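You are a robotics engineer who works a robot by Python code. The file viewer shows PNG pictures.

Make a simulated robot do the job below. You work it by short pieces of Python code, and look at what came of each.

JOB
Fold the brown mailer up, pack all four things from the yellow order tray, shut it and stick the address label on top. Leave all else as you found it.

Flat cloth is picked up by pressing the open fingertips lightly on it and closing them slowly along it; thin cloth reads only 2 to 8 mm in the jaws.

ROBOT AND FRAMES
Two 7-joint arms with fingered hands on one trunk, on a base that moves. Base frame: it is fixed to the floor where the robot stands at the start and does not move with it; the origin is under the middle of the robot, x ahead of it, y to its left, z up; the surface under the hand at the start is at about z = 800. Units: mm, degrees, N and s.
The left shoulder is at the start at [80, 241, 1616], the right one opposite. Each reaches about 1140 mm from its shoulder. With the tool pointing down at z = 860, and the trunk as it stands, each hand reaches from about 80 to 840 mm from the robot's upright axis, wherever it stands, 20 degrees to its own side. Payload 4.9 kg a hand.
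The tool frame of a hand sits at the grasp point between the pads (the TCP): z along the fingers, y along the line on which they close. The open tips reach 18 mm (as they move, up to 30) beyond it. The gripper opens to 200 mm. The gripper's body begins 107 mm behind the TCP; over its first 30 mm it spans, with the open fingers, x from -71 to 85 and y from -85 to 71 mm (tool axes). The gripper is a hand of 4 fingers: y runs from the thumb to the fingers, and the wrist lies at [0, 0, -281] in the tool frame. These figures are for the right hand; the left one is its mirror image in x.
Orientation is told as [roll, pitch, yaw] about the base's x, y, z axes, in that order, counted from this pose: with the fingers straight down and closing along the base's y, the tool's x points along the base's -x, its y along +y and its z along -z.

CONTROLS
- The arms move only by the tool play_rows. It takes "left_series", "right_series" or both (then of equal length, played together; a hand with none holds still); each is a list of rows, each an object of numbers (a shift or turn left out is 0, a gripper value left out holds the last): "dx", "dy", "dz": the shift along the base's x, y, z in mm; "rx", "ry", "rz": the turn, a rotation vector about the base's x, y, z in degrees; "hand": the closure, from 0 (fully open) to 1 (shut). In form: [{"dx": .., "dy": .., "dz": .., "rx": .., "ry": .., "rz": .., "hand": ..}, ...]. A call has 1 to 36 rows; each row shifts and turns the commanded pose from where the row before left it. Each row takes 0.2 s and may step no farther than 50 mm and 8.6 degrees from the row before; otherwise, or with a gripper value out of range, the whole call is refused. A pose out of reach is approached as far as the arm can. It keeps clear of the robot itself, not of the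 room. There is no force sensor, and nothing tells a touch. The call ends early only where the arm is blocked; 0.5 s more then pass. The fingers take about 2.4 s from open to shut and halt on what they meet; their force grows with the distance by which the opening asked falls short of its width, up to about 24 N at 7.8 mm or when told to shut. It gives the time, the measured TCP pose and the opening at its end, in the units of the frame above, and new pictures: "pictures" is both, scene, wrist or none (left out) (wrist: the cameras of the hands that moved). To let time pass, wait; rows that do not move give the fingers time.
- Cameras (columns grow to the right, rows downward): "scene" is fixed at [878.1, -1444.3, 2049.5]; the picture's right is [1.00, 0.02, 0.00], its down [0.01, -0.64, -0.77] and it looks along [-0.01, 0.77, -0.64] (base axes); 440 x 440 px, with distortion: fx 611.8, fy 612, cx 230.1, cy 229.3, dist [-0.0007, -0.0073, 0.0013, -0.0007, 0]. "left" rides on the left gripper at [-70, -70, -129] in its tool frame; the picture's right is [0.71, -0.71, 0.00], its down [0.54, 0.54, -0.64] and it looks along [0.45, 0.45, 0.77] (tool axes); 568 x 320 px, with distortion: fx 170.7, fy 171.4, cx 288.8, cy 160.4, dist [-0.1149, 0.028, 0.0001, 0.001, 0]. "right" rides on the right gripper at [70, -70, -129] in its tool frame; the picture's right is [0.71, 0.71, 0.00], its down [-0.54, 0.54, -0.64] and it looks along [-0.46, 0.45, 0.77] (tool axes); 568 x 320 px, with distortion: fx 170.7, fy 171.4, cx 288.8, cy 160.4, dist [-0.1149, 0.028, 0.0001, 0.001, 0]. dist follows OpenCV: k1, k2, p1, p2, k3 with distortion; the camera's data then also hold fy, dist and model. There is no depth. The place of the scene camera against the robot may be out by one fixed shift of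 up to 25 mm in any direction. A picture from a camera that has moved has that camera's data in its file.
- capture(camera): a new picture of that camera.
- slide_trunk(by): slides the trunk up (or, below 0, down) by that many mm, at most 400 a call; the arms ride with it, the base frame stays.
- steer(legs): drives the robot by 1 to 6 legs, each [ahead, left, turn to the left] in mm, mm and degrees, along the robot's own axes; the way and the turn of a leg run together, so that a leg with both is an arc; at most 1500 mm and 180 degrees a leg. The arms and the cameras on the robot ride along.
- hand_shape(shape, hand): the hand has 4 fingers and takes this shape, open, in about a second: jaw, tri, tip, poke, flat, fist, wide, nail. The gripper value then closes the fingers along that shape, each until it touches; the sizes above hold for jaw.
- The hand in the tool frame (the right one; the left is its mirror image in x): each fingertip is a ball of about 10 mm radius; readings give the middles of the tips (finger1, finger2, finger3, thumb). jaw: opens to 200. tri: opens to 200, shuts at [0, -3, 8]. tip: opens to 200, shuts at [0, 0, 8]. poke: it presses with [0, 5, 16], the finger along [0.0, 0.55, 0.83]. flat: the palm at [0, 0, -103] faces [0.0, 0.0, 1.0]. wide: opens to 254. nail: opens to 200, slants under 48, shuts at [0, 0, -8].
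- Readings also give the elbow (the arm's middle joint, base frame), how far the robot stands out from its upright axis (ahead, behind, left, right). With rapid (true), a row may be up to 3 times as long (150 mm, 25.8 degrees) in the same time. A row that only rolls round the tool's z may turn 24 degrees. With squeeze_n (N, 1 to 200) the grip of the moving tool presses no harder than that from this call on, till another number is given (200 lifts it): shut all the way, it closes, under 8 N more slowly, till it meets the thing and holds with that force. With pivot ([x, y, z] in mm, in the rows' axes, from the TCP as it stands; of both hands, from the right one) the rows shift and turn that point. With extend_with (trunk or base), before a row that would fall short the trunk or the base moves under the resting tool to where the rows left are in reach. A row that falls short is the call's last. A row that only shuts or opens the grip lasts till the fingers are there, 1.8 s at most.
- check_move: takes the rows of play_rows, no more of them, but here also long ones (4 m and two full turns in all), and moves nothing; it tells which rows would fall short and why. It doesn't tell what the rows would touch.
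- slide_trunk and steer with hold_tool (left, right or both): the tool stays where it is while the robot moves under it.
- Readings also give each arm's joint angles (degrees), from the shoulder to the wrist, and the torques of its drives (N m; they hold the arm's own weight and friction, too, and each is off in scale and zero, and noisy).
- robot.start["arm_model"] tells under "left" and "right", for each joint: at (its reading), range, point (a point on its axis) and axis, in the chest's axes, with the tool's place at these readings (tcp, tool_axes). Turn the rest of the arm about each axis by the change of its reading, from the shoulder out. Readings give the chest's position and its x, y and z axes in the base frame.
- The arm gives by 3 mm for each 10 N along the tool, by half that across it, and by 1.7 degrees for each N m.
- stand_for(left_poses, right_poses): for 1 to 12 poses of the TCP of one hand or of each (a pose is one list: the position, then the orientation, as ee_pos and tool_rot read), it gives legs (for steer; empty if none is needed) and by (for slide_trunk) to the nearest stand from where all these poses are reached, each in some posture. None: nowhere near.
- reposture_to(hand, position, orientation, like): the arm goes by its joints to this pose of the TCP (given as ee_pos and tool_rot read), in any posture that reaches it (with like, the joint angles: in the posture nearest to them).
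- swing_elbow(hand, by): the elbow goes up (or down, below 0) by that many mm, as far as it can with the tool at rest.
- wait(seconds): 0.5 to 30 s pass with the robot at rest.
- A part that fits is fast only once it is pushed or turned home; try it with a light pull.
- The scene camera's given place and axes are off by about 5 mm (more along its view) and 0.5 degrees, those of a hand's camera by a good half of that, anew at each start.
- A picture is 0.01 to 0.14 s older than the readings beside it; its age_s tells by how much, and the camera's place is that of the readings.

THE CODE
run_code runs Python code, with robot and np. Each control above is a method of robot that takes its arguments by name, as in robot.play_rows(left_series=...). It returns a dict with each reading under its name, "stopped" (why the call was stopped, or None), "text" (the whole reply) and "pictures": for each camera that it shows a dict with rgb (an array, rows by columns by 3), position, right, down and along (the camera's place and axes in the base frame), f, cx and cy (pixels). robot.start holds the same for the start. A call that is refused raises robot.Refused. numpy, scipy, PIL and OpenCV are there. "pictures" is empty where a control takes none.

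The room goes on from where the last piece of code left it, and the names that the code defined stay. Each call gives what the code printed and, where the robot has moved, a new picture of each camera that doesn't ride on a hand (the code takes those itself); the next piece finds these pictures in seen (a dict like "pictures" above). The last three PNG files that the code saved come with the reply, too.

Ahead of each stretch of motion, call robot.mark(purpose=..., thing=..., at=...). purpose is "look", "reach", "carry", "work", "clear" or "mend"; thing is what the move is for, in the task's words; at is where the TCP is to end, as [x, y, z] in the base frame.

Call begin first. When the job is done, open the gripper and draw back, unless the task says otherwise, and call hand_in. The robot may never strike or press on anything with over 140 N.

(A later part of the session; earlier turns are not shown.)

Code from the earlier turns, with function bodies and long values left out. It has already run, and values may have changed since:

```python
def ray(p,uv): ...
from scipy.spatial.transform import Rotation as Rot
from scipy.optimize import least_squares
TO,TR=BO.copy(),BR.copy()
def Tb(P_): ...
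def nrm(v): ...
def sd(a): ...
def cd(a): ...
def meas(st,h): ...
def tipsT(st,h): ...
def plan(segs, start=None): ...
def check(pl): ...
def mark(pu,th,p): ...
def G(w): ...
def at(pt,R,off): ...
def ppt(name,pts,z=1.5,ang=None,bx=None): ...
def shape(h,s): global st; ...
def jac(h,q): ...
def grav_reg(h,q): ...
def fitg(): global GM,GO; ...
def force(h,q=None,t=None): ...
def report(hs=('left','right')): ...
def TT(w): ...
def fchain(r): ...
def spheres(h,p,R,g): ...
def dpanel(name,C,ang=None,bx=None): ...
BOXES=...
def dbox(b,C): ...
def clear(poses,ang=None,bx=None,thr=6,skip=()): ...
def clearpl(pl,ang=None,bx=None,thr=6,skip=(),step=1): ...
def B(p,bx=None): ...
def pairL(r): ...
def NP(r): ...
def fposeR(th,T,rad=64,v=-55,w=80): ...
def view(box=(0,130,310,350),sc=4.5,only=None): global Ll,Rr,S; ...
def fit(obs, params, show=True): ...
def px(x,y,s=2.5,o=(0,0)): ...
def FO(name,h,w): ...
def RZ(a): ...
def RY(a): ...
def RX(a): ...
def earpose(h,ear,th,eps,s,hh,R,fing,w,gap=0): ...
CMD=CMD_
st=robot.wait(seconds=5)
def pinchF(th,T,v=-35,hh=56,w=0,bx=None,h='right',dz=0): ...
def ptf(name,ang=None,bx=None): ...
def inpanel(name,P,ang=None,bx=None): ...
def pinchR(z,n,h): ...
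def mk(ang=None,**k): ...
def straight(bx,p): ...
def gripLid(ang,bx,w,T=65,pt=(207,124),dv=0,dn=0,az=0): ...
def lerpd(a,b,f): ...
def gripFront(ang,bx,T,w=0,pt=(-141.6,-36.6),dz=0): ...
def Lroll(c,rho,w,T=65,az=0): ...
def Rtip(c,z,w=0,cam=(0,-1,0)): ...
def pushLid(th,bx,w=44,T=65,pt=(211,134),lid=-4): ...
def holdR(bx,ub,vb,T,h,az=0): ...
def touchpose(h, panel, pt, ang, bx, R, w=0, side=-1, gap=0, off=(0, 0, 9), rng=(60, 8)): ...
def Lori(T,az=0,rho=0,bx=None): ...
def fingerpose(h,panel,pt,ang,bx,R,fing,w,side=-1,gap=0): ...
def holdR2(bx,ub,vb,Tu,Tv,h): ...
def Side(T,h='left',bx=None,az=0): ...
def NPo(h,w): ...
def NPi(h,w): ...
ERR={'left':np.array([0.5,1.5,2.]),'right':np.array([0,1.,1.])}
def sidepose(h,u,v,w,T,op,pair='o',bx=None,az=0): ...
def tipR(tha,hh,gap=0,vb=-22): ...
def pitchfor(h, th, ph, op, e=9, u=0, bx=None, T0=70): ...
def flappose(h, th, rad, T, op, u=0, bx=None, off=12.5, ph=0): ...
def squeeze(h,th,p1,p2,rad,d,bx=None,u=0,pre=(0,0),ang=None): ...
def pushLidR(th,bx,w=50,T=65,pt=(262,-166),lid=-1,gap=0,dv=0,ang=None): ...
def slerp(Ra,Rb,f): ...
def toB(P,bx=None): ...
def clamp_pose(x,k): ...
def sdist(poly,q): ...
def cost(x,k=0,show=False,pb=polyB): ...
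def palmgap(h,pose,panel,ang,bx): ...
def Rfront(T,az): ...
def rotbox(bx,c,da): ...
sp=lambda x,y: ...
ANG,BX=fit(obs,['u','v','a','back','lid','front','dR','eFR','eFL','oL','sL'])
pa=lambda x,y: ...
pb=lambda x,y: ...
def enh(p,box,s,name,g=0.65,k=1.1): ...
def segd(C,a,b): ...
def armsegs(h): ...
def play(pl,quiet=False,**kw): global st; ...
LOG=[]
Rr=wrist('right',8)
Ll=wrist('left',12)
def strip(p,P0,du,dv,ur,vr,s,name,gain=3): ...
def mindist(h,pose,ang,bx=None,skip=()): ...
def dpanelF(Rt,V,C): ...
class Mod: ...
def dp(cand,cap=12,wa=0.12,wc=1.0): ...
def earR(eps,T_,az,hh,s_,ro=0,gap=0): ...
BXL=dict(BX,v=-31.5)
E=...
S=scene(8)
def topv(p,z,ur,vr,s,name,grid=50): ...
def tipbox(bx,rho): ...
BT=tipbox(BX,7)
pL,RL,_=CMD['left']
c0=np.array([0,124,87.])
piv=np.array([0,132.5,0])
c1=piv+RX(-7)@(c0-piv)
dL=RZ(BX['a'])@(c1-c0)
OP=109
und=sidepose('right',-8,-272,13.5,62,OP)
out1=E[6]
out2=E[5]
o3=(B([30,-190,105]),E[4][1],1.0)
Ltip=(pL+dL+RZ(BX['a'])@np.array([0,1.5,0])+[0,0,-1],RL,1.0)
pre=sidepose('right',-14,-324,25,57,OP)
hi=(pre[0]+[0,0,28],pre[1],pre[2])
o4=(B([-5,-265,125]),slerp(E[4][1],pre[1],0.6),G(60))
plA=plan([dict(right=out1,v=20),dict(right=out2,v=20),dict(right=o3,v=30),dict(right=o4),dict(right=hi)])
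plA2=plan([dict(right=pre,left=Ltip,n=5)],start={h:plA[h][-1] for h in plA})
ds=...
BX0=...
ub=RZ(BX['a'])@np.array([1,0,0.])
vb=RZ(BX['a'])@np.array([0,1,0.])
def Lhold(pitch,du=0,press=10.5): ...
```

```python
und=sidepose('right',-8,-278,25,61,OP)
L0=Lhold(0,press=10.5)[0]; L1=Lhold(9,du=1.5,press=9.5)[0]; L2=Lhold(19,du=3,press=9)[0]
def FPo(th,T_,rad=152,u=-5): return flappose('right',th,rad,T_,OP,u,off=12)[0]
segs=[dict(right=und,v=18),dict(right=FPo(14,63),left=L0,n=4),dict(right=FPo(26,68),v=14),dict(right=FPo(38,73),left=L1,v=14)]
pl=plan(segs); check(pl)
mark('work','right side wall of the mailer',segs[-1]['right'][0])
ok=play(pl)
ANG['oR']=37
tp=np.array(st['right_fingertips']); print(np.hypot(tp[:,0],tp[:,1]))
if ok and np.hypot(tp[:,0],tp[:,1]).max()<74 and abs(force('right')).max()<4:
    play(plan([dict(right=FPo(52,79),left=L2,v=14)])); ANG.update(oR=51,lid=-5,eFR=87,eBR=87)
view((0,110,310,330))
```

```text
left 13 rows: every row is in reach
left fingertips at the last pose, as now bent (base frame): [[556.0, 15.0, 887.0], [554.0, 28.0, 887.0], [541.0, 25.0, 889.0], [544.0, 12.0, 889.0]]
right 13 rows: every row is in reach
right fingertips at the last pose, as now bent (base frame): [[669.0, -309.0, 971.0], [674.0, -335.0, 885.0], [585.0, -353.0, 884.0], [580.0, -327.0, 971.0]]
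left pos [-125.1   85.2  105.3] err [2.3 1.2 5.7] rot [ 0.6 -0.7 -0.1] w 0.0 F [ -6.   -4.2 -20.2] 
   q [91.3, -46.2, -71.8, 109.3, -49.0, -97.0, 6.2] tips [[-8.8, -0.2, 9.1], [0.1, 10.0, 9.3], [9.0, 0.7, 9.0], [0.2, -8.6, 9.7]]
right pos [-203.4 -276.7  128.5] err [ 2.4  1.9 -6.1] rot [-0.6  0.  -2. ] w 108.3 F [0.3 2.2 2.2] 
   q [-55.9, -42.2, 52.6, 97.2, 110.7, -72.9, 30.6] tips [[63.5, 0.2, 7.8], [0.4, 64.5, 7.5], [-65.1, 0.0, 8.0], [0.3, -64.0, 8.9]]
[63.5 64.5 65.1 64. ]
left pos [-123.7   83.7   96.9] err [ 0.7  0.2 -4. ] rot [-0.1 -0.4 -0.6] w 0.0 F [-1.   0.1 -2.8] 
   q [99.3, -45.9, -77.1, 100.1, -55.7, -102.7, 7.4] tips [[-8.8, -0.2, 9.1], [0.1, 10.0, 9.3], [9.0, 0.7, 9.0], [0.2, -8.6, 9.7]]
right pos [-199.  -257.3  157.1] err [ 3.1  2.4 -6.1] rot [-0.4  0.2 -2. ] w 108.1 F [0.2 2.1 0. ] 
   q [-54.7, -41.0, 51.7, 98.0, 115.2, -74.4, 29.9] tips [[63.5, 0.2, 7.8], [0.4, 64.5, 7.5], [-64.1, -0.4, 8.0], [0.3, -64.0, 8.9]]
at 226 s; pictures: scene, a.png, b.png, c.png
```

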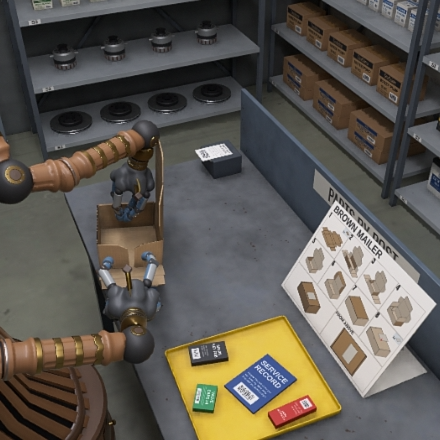

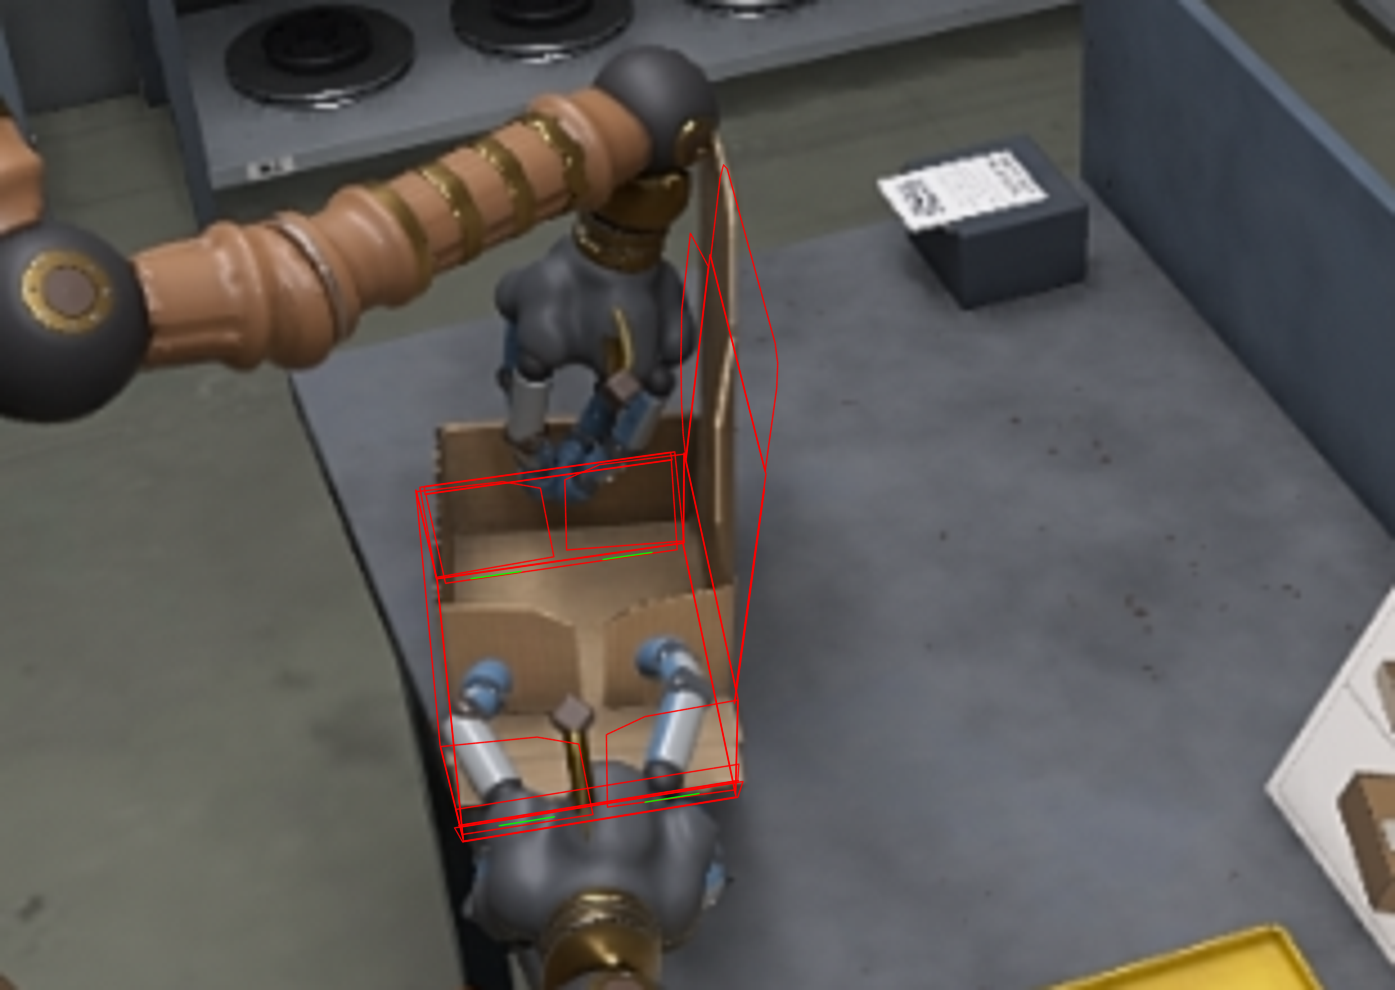

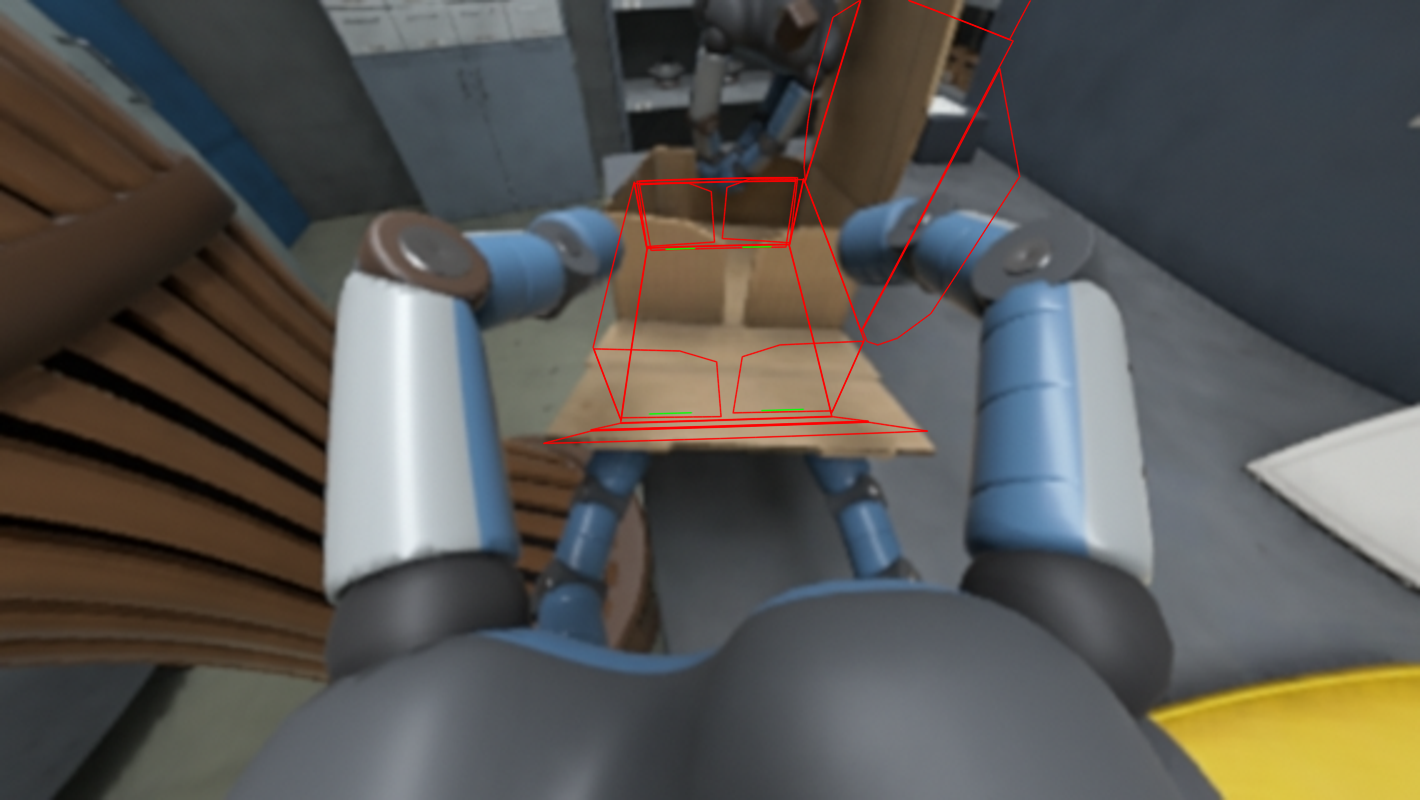

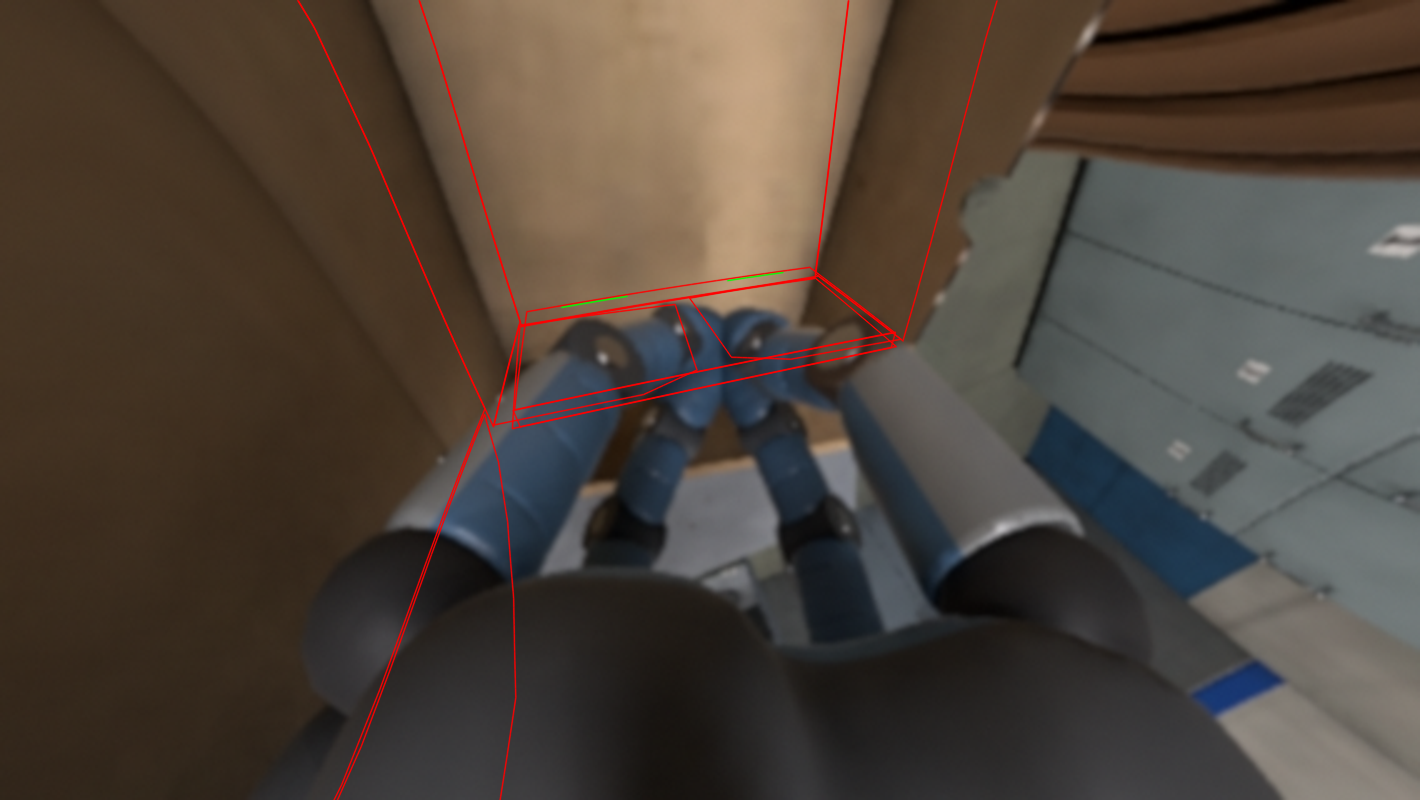

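```python
def fit2(obs,params,con=None,show=True):
    def setp(x):
        a=dict(ANG); b=dict(BX)
        for k,v in zip(params,x):
            if k in b: b[k]=v
            else: a[k]=v
        if con: con(a,b)
        return a,b
    def f(x):
        a,b=setp(x); r=[]
        for p,pn,g,px_ in obs:
            g=np.array(g,float); d=ray(p,px_)[0]@TR; c=Tb(p['position']); Q=ppt(pn,g,1.5,a,b); sc=p['f']/np.linalg.norm(Q.mean(0)-c)
            if len(Q)==1: r+=list(np.cross(d,Q[0]-c)*sc)
            else:
                n=nrm(np.cross(Q[0]-c,Q[1]-c)); r.append(d@n*p['f'])
        return np.array(r)
    x0=[BX[k] if k in BX else ANG[k] for k in params]
    s=least_squares(f,x0); a,b=setp(s.x)
    if show: print({k:round(float(v),1) for k,v in zip(params,s.x)},'res',s.fun.round(1))
    return a,b
def onleft(a,b): b['w']=132.5*sd(-b['r'])
obs=[(S,'front',(-168.5,-128),sp(443,603)),(S,'front',(-168.5,128),sp(438,430)),(S,'sL',((-80,217),(80,217)),sp(470,428)),(S,'iL',((-81,301),(81,301)),sp(480,530)),(S,'iL',((-81,301),(81,301)),sp(660,522)),
(S,'back',(168,-128),sp(731,585)),(S,'iR',(81,-301),sp(744,776)),(S,'tuck',((414,97),(414,-97)),sp(733,300)),
(Rr,'iR',(-81,-301),px(545,446)),(Rr,'iR',(81,-301),px(934,452)),(Rr,'oR',(-87,-131),px(612,322)),(Rr,'oR',(87,-131),px(846,326)),(Rr,'oR',(87,-212.5),px(881,375)),
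(Ll,'base',((86,0),(86,100)),px(378,10)),(Ll,'base',((86,0),(86,100)),px(505,355)),(Ll,'base',((-86.5,0),(-86.5,100)),px(890,10)),(Ll,'base',((-86.5,0),(-86.5,100)),px(803,305)),(Ll,'sL',((-80,217),(80,217)),px(720,468))]
ANG.update(oR=25); BX.update(r=-12)
a,b=fit2(obs,['u','v','a','r','oR','sR','lid'],onleft)
ANG.update(a); BX.update(b); print(BX)
view((0,110,310,330))
print([inpanel('iR',t) for t in tipsT(st,'right')]); print([inpanel('base',t) for t in tipsT(st,'left')]); print(mindist('left',(*meas(st,'left'),1.0),ANG))
```

```text
{'u': -135.2, 'v': 7.3, 'a': -12.8, 'r': -13.2, 'oR': 7.3, 'sR': 6.6, 'lid': 2.6} res [ 0.7  1.8  2.3 -1.   1.4  1.7 -1.2 -2.   1.1  4.3 -0.7  0.6  0.5  0.4  0.5 -0.  -1.5 -0.1  0.5  1.7  0.4  1.4 -2.4 -1.3 -1.3  0.3  0.8  1.   0.7
  1.2  1.5 -2.7  0.  -1.5 -1.3 -1.9]
{'u': np.float64(-135.1616846135369), 'v': np.float64(7.311434884443143), 'a': np.float64(-12.769218055213003), 'p': 0, 'r': np.float64(-13.195688167388255), 'w': np.float64(30.24678228166234)}
[array([  41.4, -308.9,   74.8]), array([  42. , -284.8,  -12. ]), array([ -49.5, -284. ,  -11.2]), array([ -48.6, -307.6,   76.2])]
[array([-2.7, 56.1, 70.8]), array([-2.2, 69.4, 73.4]), array([-14.3,  67.8,  77.5]), array([-14.6,  55.5,  74.1])]
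(-22.6, 'wrist', 'tuck')
at 226 s; pictures: a.png, b.png, c.png
```

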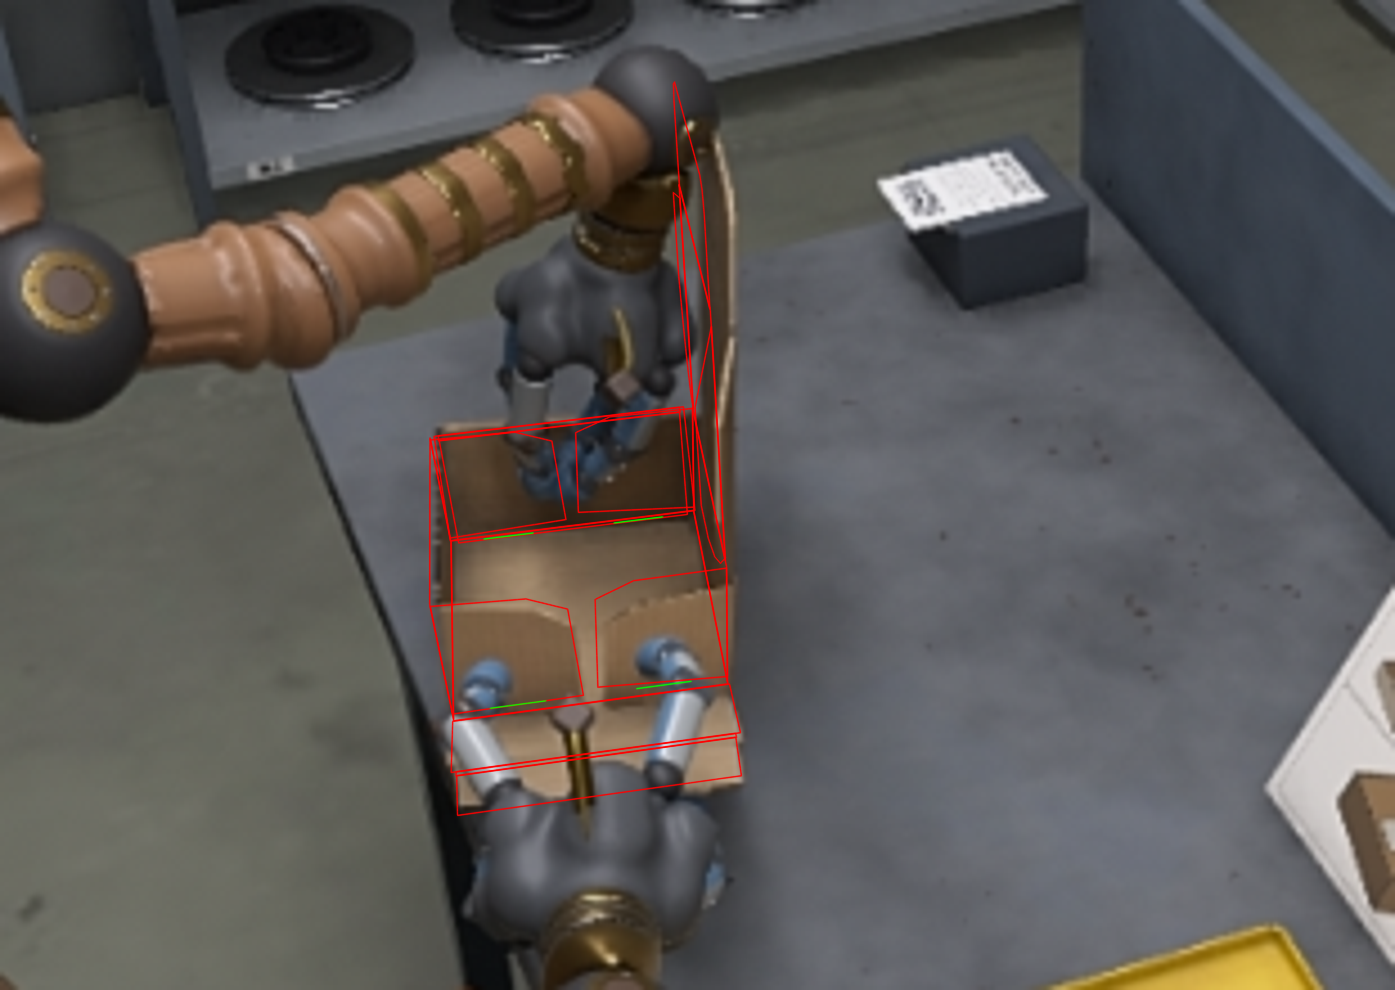

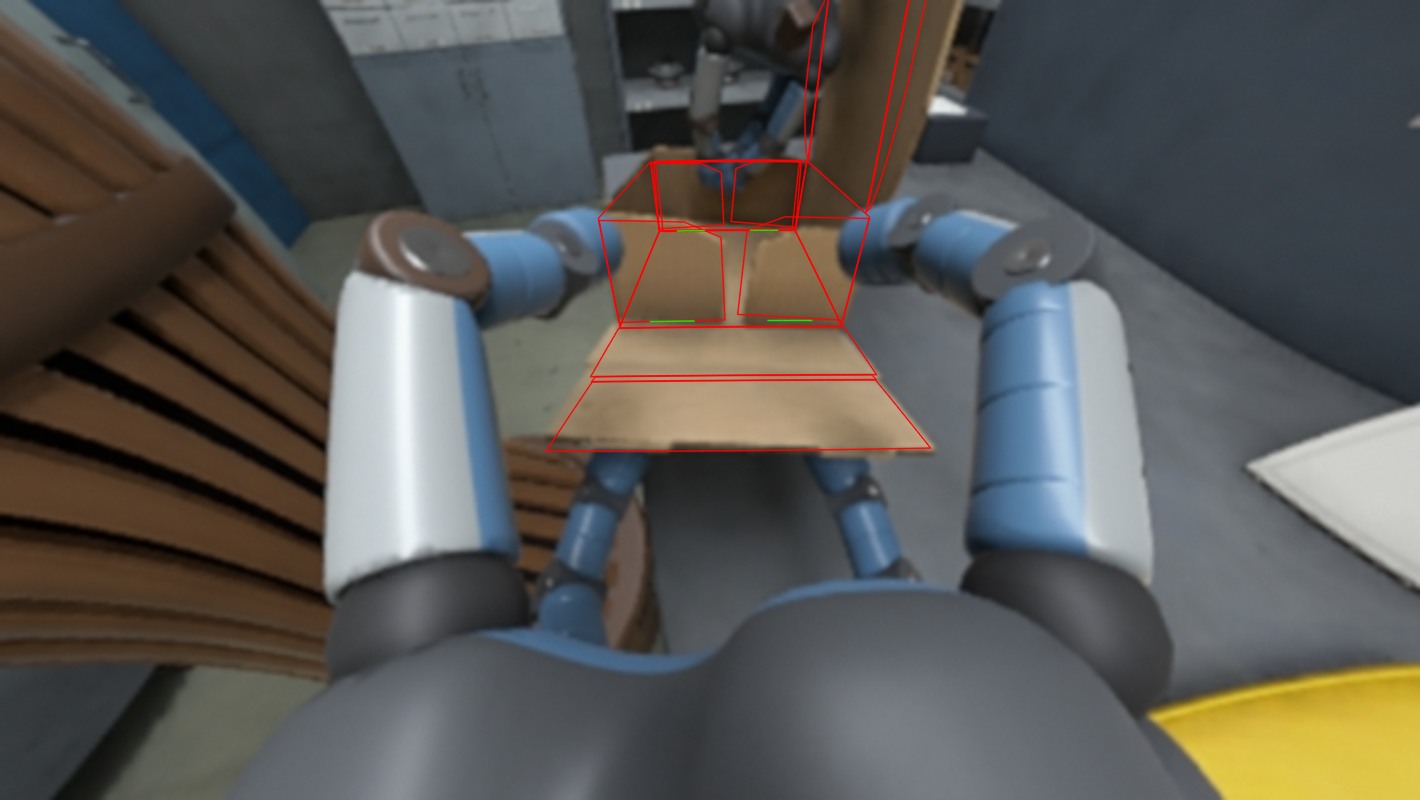

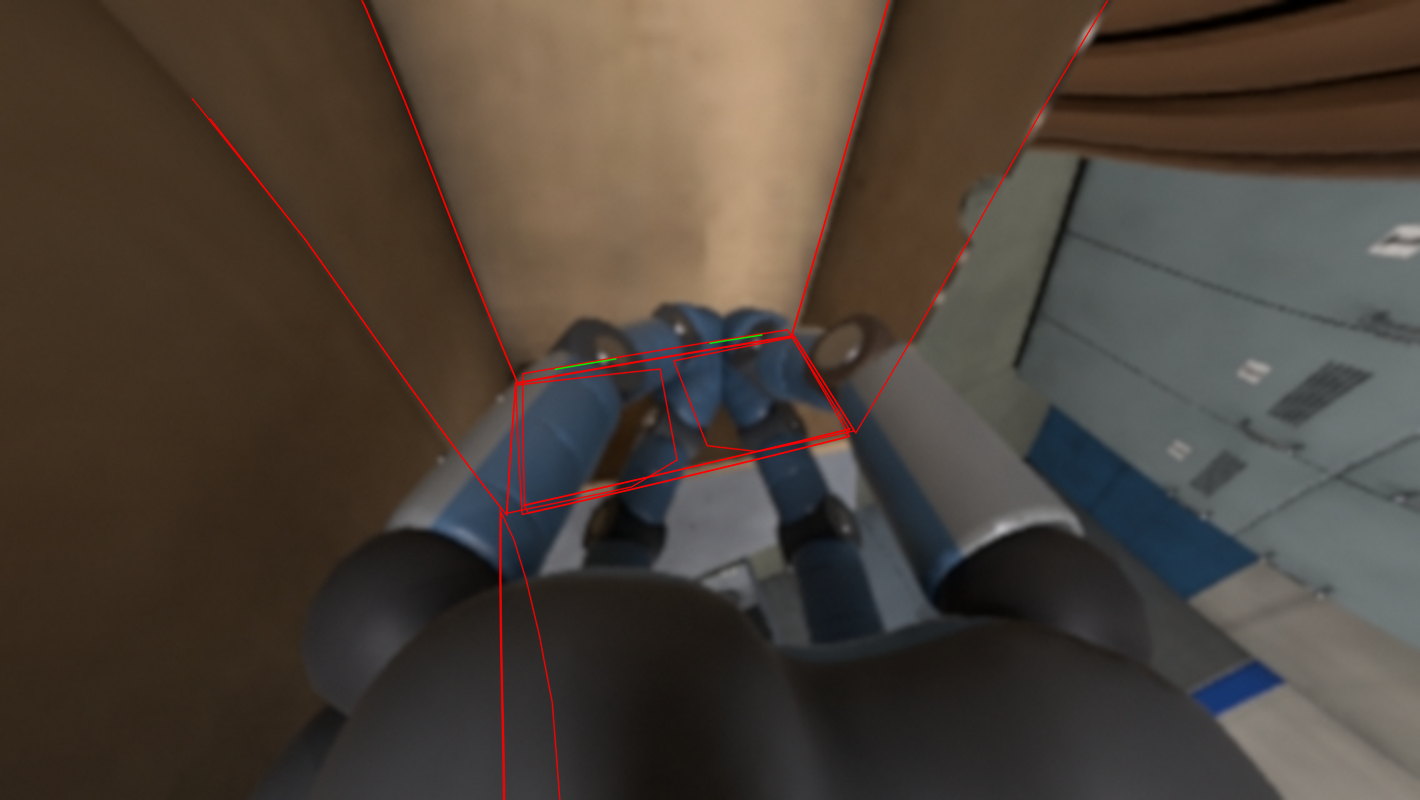

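```python
a,b=fit2(obs,['u','v','a','r','p','w','oR','sR','lid'])
ANG.update(a); BX.update(b)
print([ppt('base',[c],0)[0] for c in ((86,132),(-86,132),(86,-132),(-86,-132))])
view((0,110,310,330))
print([inpanel('iR',t) for t in tipsT(st,'right')]); print([inpanel('base',t) for t in tipsT(st,'left')]); print(mindist('left',(*meas(st,'left'),1.0),ANG))
print(LOG[-2][:0], st['left_elbow'],Tb(np.array(st['left_elbow'])))
```

```text
{'u': -135.5, 'v': 5.4, 'a': -13.3, 'r': -12.5, 'p': 2.6, 'w': 28.1, 'oR': 11.3, 'sR': 1.6, 'lid': 6.0} res [ 1.2  0.9  1.2  0.4  0.5  0.7 -0.  -0.7  0.8  2.2 -1.1 -0.5 -0.6  0.1 -0.   0.   0.7  0.1 -0.2 -0.5  0.1 -0.3 -1.2 -1.1 -1.2 -1.9  1.7  0.5  0.4
  0.7  0.8 -2.1  0.3  0.4  1.  -0.8]
[array([-23.4, 111.3,  -0.5]), array([-190.7,  150.9,    7.2]), array([ -80.2, -140. ,   56.8]), array([-247.5, -100.5,   64.5])]
[array([  36.1, -304.7,   75.3]), array([  40.8, -283.2,  -12. ]), array([ -50.6, -281.3,  -15.4]), array([ -53.9, -302.4,   72.6])]
[array([-6. , 59.2, 68.6]), array([-5.6, 72.5, 71.1]), array([-17.8,  71. ,  74.7]), array([-18. ,  58.6,  71.4])]
(-20.2, 'wrist', 'tuck')
 [346.4, -249.7, 1208.8] [-423.8  -78.8  408.8]
at 226 s; pictures: a.png, b.png, c.png
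```

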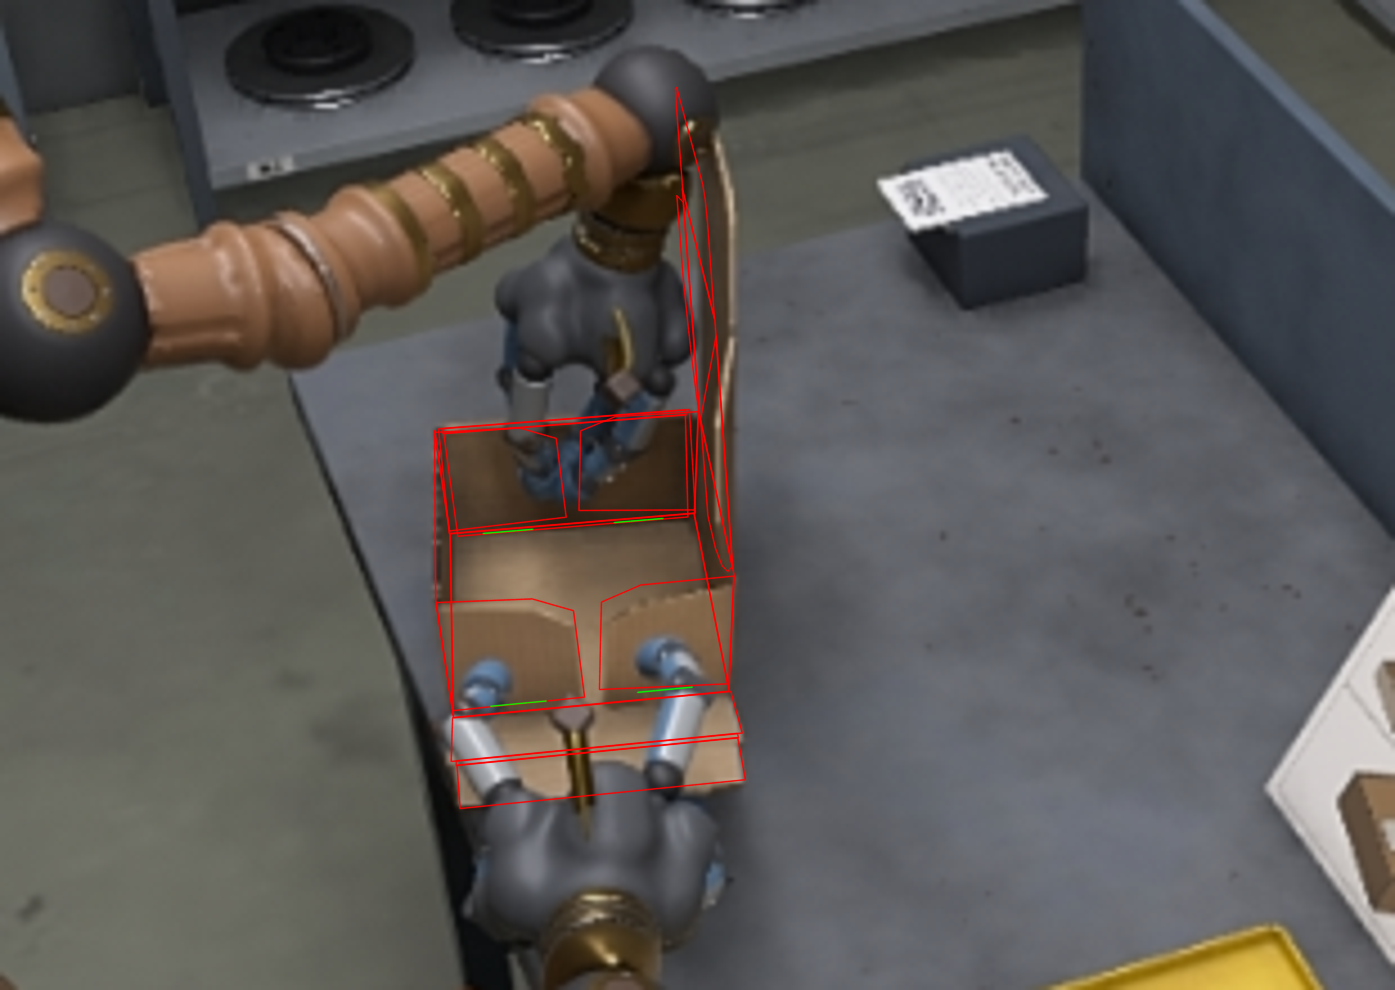

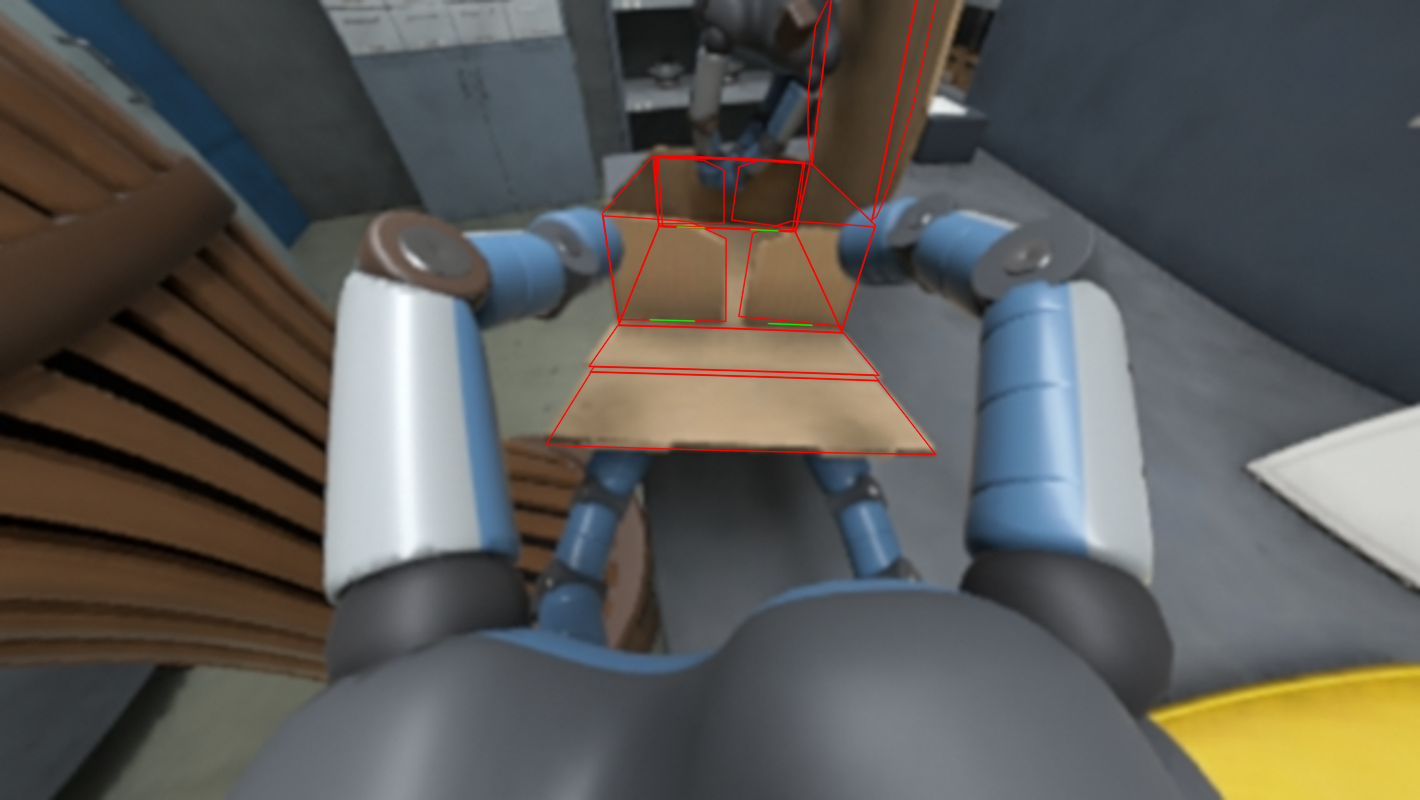

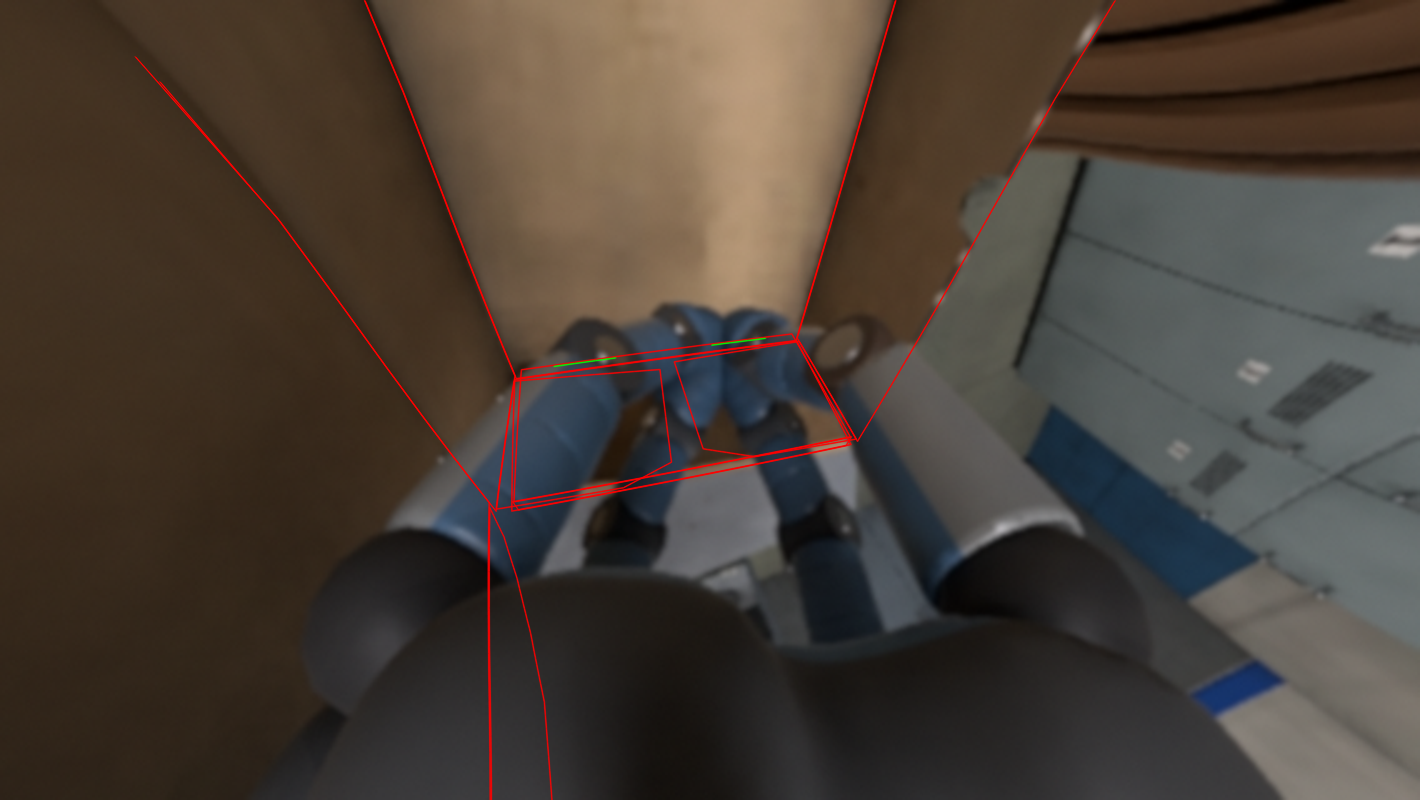

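```python
BF=dict(u=-137.5,v=2.2,a=-13.3,p=0,r=0,w=0)
def tipbox(bx,rho):
    b=dict(bx); b['r']=-rho; b['w']=132.5*sd(rho); d=RZ(bx['a'])@np.array([0,132.5*(1-cd(rho)),0]); b['u']+=d[0]; b['v']+=d[1]; return b
ub=RZ(BF['a'])@np.array([1,0,0.]); vb=RZ(BF['a'])@np.array([0,1,0.])
RLh=Rot.from_rotvec(np.radians(14)*vb).as_matrix()@Side(13,'left',BF)
def Lfloor(bx,u,v,press,R=None):
    R=RLh if R is None else R
    tips=np.array([R@FO(f,'left',0) for f in ('f1','f2','f3','th')]); lo=tips[tips[:,2].argmin()]
    return (ppt('base',[(u,v)],13,ANG,bx)[0]-lo+[0,0,2.5-press],R,1.0)
def Rflap(bx,th,T_,rad=152,u=-5,ph=0,op=None,pair='o',off=12):
    op=OP if op is None else op
    A=mk(oR=th,sR=ph,iR=0); c=ppt('oR' if rad<=81.5 else 'iR',[(u,-131-rad)],1.5-off,A,bx)[0]; R=Side(T_,'right',dict(bx))
    return (at(c+ERR['right'],R,NPo('right',op) if pair=='o' else NPi('right',op)),R,G(op)),A,c
ERR['right']=np.array([-2.,-2,5.])
segs=[]; chk=[]
for rho,th,T_,pr,rad in ((12.5,12,79,-3,150),(9,24,79,0.5,149),(4.5,39,80,2,149),(0,53,81,4,150),(0,56,82,9,150)):
    bx=tipbox(BF,rho); Lp=Lfloor(bx,4,50,pr); Rp,A,c=Rflap(bx,th,T_,rad); A['lid']=-6
    print(rho,th,c,Lp[0],mindist('left',Lp,A,bx,skip=('base','table')),mindist('right',(Rp[0]-ERR['right'],Rp[1],Rp[2]),A,bx,skip=('iR',)))
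    segs.append(dict(left=Lp,right=Rp,v=10 if rho<12 else 18,n=2))
print(np.mean(tipsT(st,'right')[1:3],0))
pl=plan(segs); check(pl)
```

```text
12.5 12 [-203.5 -255.4  109.8] [-126.6   50.7   46.9] (2.9, 'body', 'lid') (50.4, 'f2tip', 'sR')
9 24 [-202.  -248.7  113.8] [-127.    49.    38.6] (2.3, 'body', 'lid') (49.4, 'f3tip', 'sR')
4.5 39 [-199.1 -236.5  116. ] [-127.4   47.3   30.8] (1.9, 'body', 'lid') (49.4, 'f2tip', 'sR')
0 53 [-195.5 -221.3  114.1] [-127.7   46.    22.3] (1.2, 'body', 'lid') (50.4, 'f2tip', 'sR')
0 56 [-194.1 -215.4  119.1] [-127.7   46.    17.3] (0.2, 'body', 'lid') (50.3, 'f1tip', 'dR')
[-199.2 -258.6  111.3]
left 12 rows: every row is in reach
left fingertips at the last pose, as now bent (base frame): [[572.0, -22.0, 806.0], [569.0, -9.0, 803.0], [556.0, -12.0, 806.0], [559.0, -24.0, 809.0]]
right 12 rows: every row is in reach
right fingertips at the last pose, as now bent (base frame): [[655.0, -259.0, 1009.0], [657.0, -272.0, 920.0], [567.0, -286.0, 920.0], [565.0, -273.0, 1010.0]]
at 226 s; pictures: scene
```

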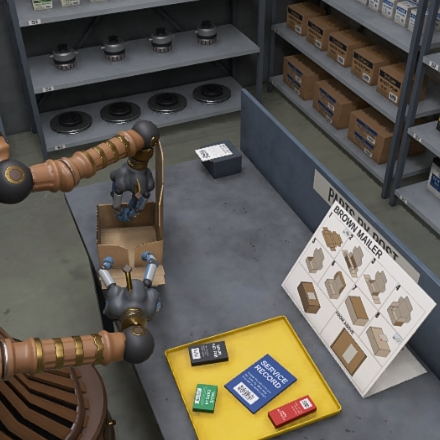

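```python
RL5=Rot.from_rotvec(np.radians(5)*vb).as_matrix()@Side(10,'left',BF)
segs=[]
for rho,th,T_,pr,rad,R_ in ((12.5,12,79,-3,150,RL5),(9,24,79,0.5,149,RL5),(4.5,39,80,2,149,RL5),(0,52,81,5,150,RL5),(0,54,81,9,150,RL5),(0,56,82,9,150,RLh)):
    bx=tipbox(BF,rho); Lp=Lfloor(bx,4,50,pr,R_); Rp,A,c=Rflap(bx,th,T_,rad)
    segs.append(dict(left=Lp,right=Rp,v=10 if rho<12 else 18,n=2,w=5))
mark('mend','floor of the mailer',segs[-1]['left'][0])
play(plan(segs))
BX.update(BF); ANG.update(oR=55,sR=2,lid=-6,eFR=86,eBR=86)
view((0,110,310,330))
```

```text
left pos [-124.3   48.3   23.1] err [3.4 2.3 5.8] rot [ 0.4 -1.1 -0.3] w 0.0 F [ -2.6  -5.6 -28.5] 
   q [101.2, -45.1, -69.9, 94.0, -41.9, -96.8, 4.7] tips [[-8.5, -1.1, 8.4], [0.0, 9.5, 8.1], [8.9, -1.1, 8.9], [1.0, -9.4, 8.8]]
right pos [-194.7 -215.2  164.8] err [ 1.8  3.8 -5.6] rot [-0.4  0.5 -1.6] w 107.7 F [0.1 2.1 1. ] 
   q [-51.4, -38.6, 47.2, 100.0, 114.9, -71.3, 30.7] tips [[63.5, 0.2, 7.8], [0.4, 64.5, 7.5], [-63.5, -0.9, 8.8], [0.3, -64.0, 8.9]]
at 230 s; pictures: scene, a.png, b.png, c.png
```

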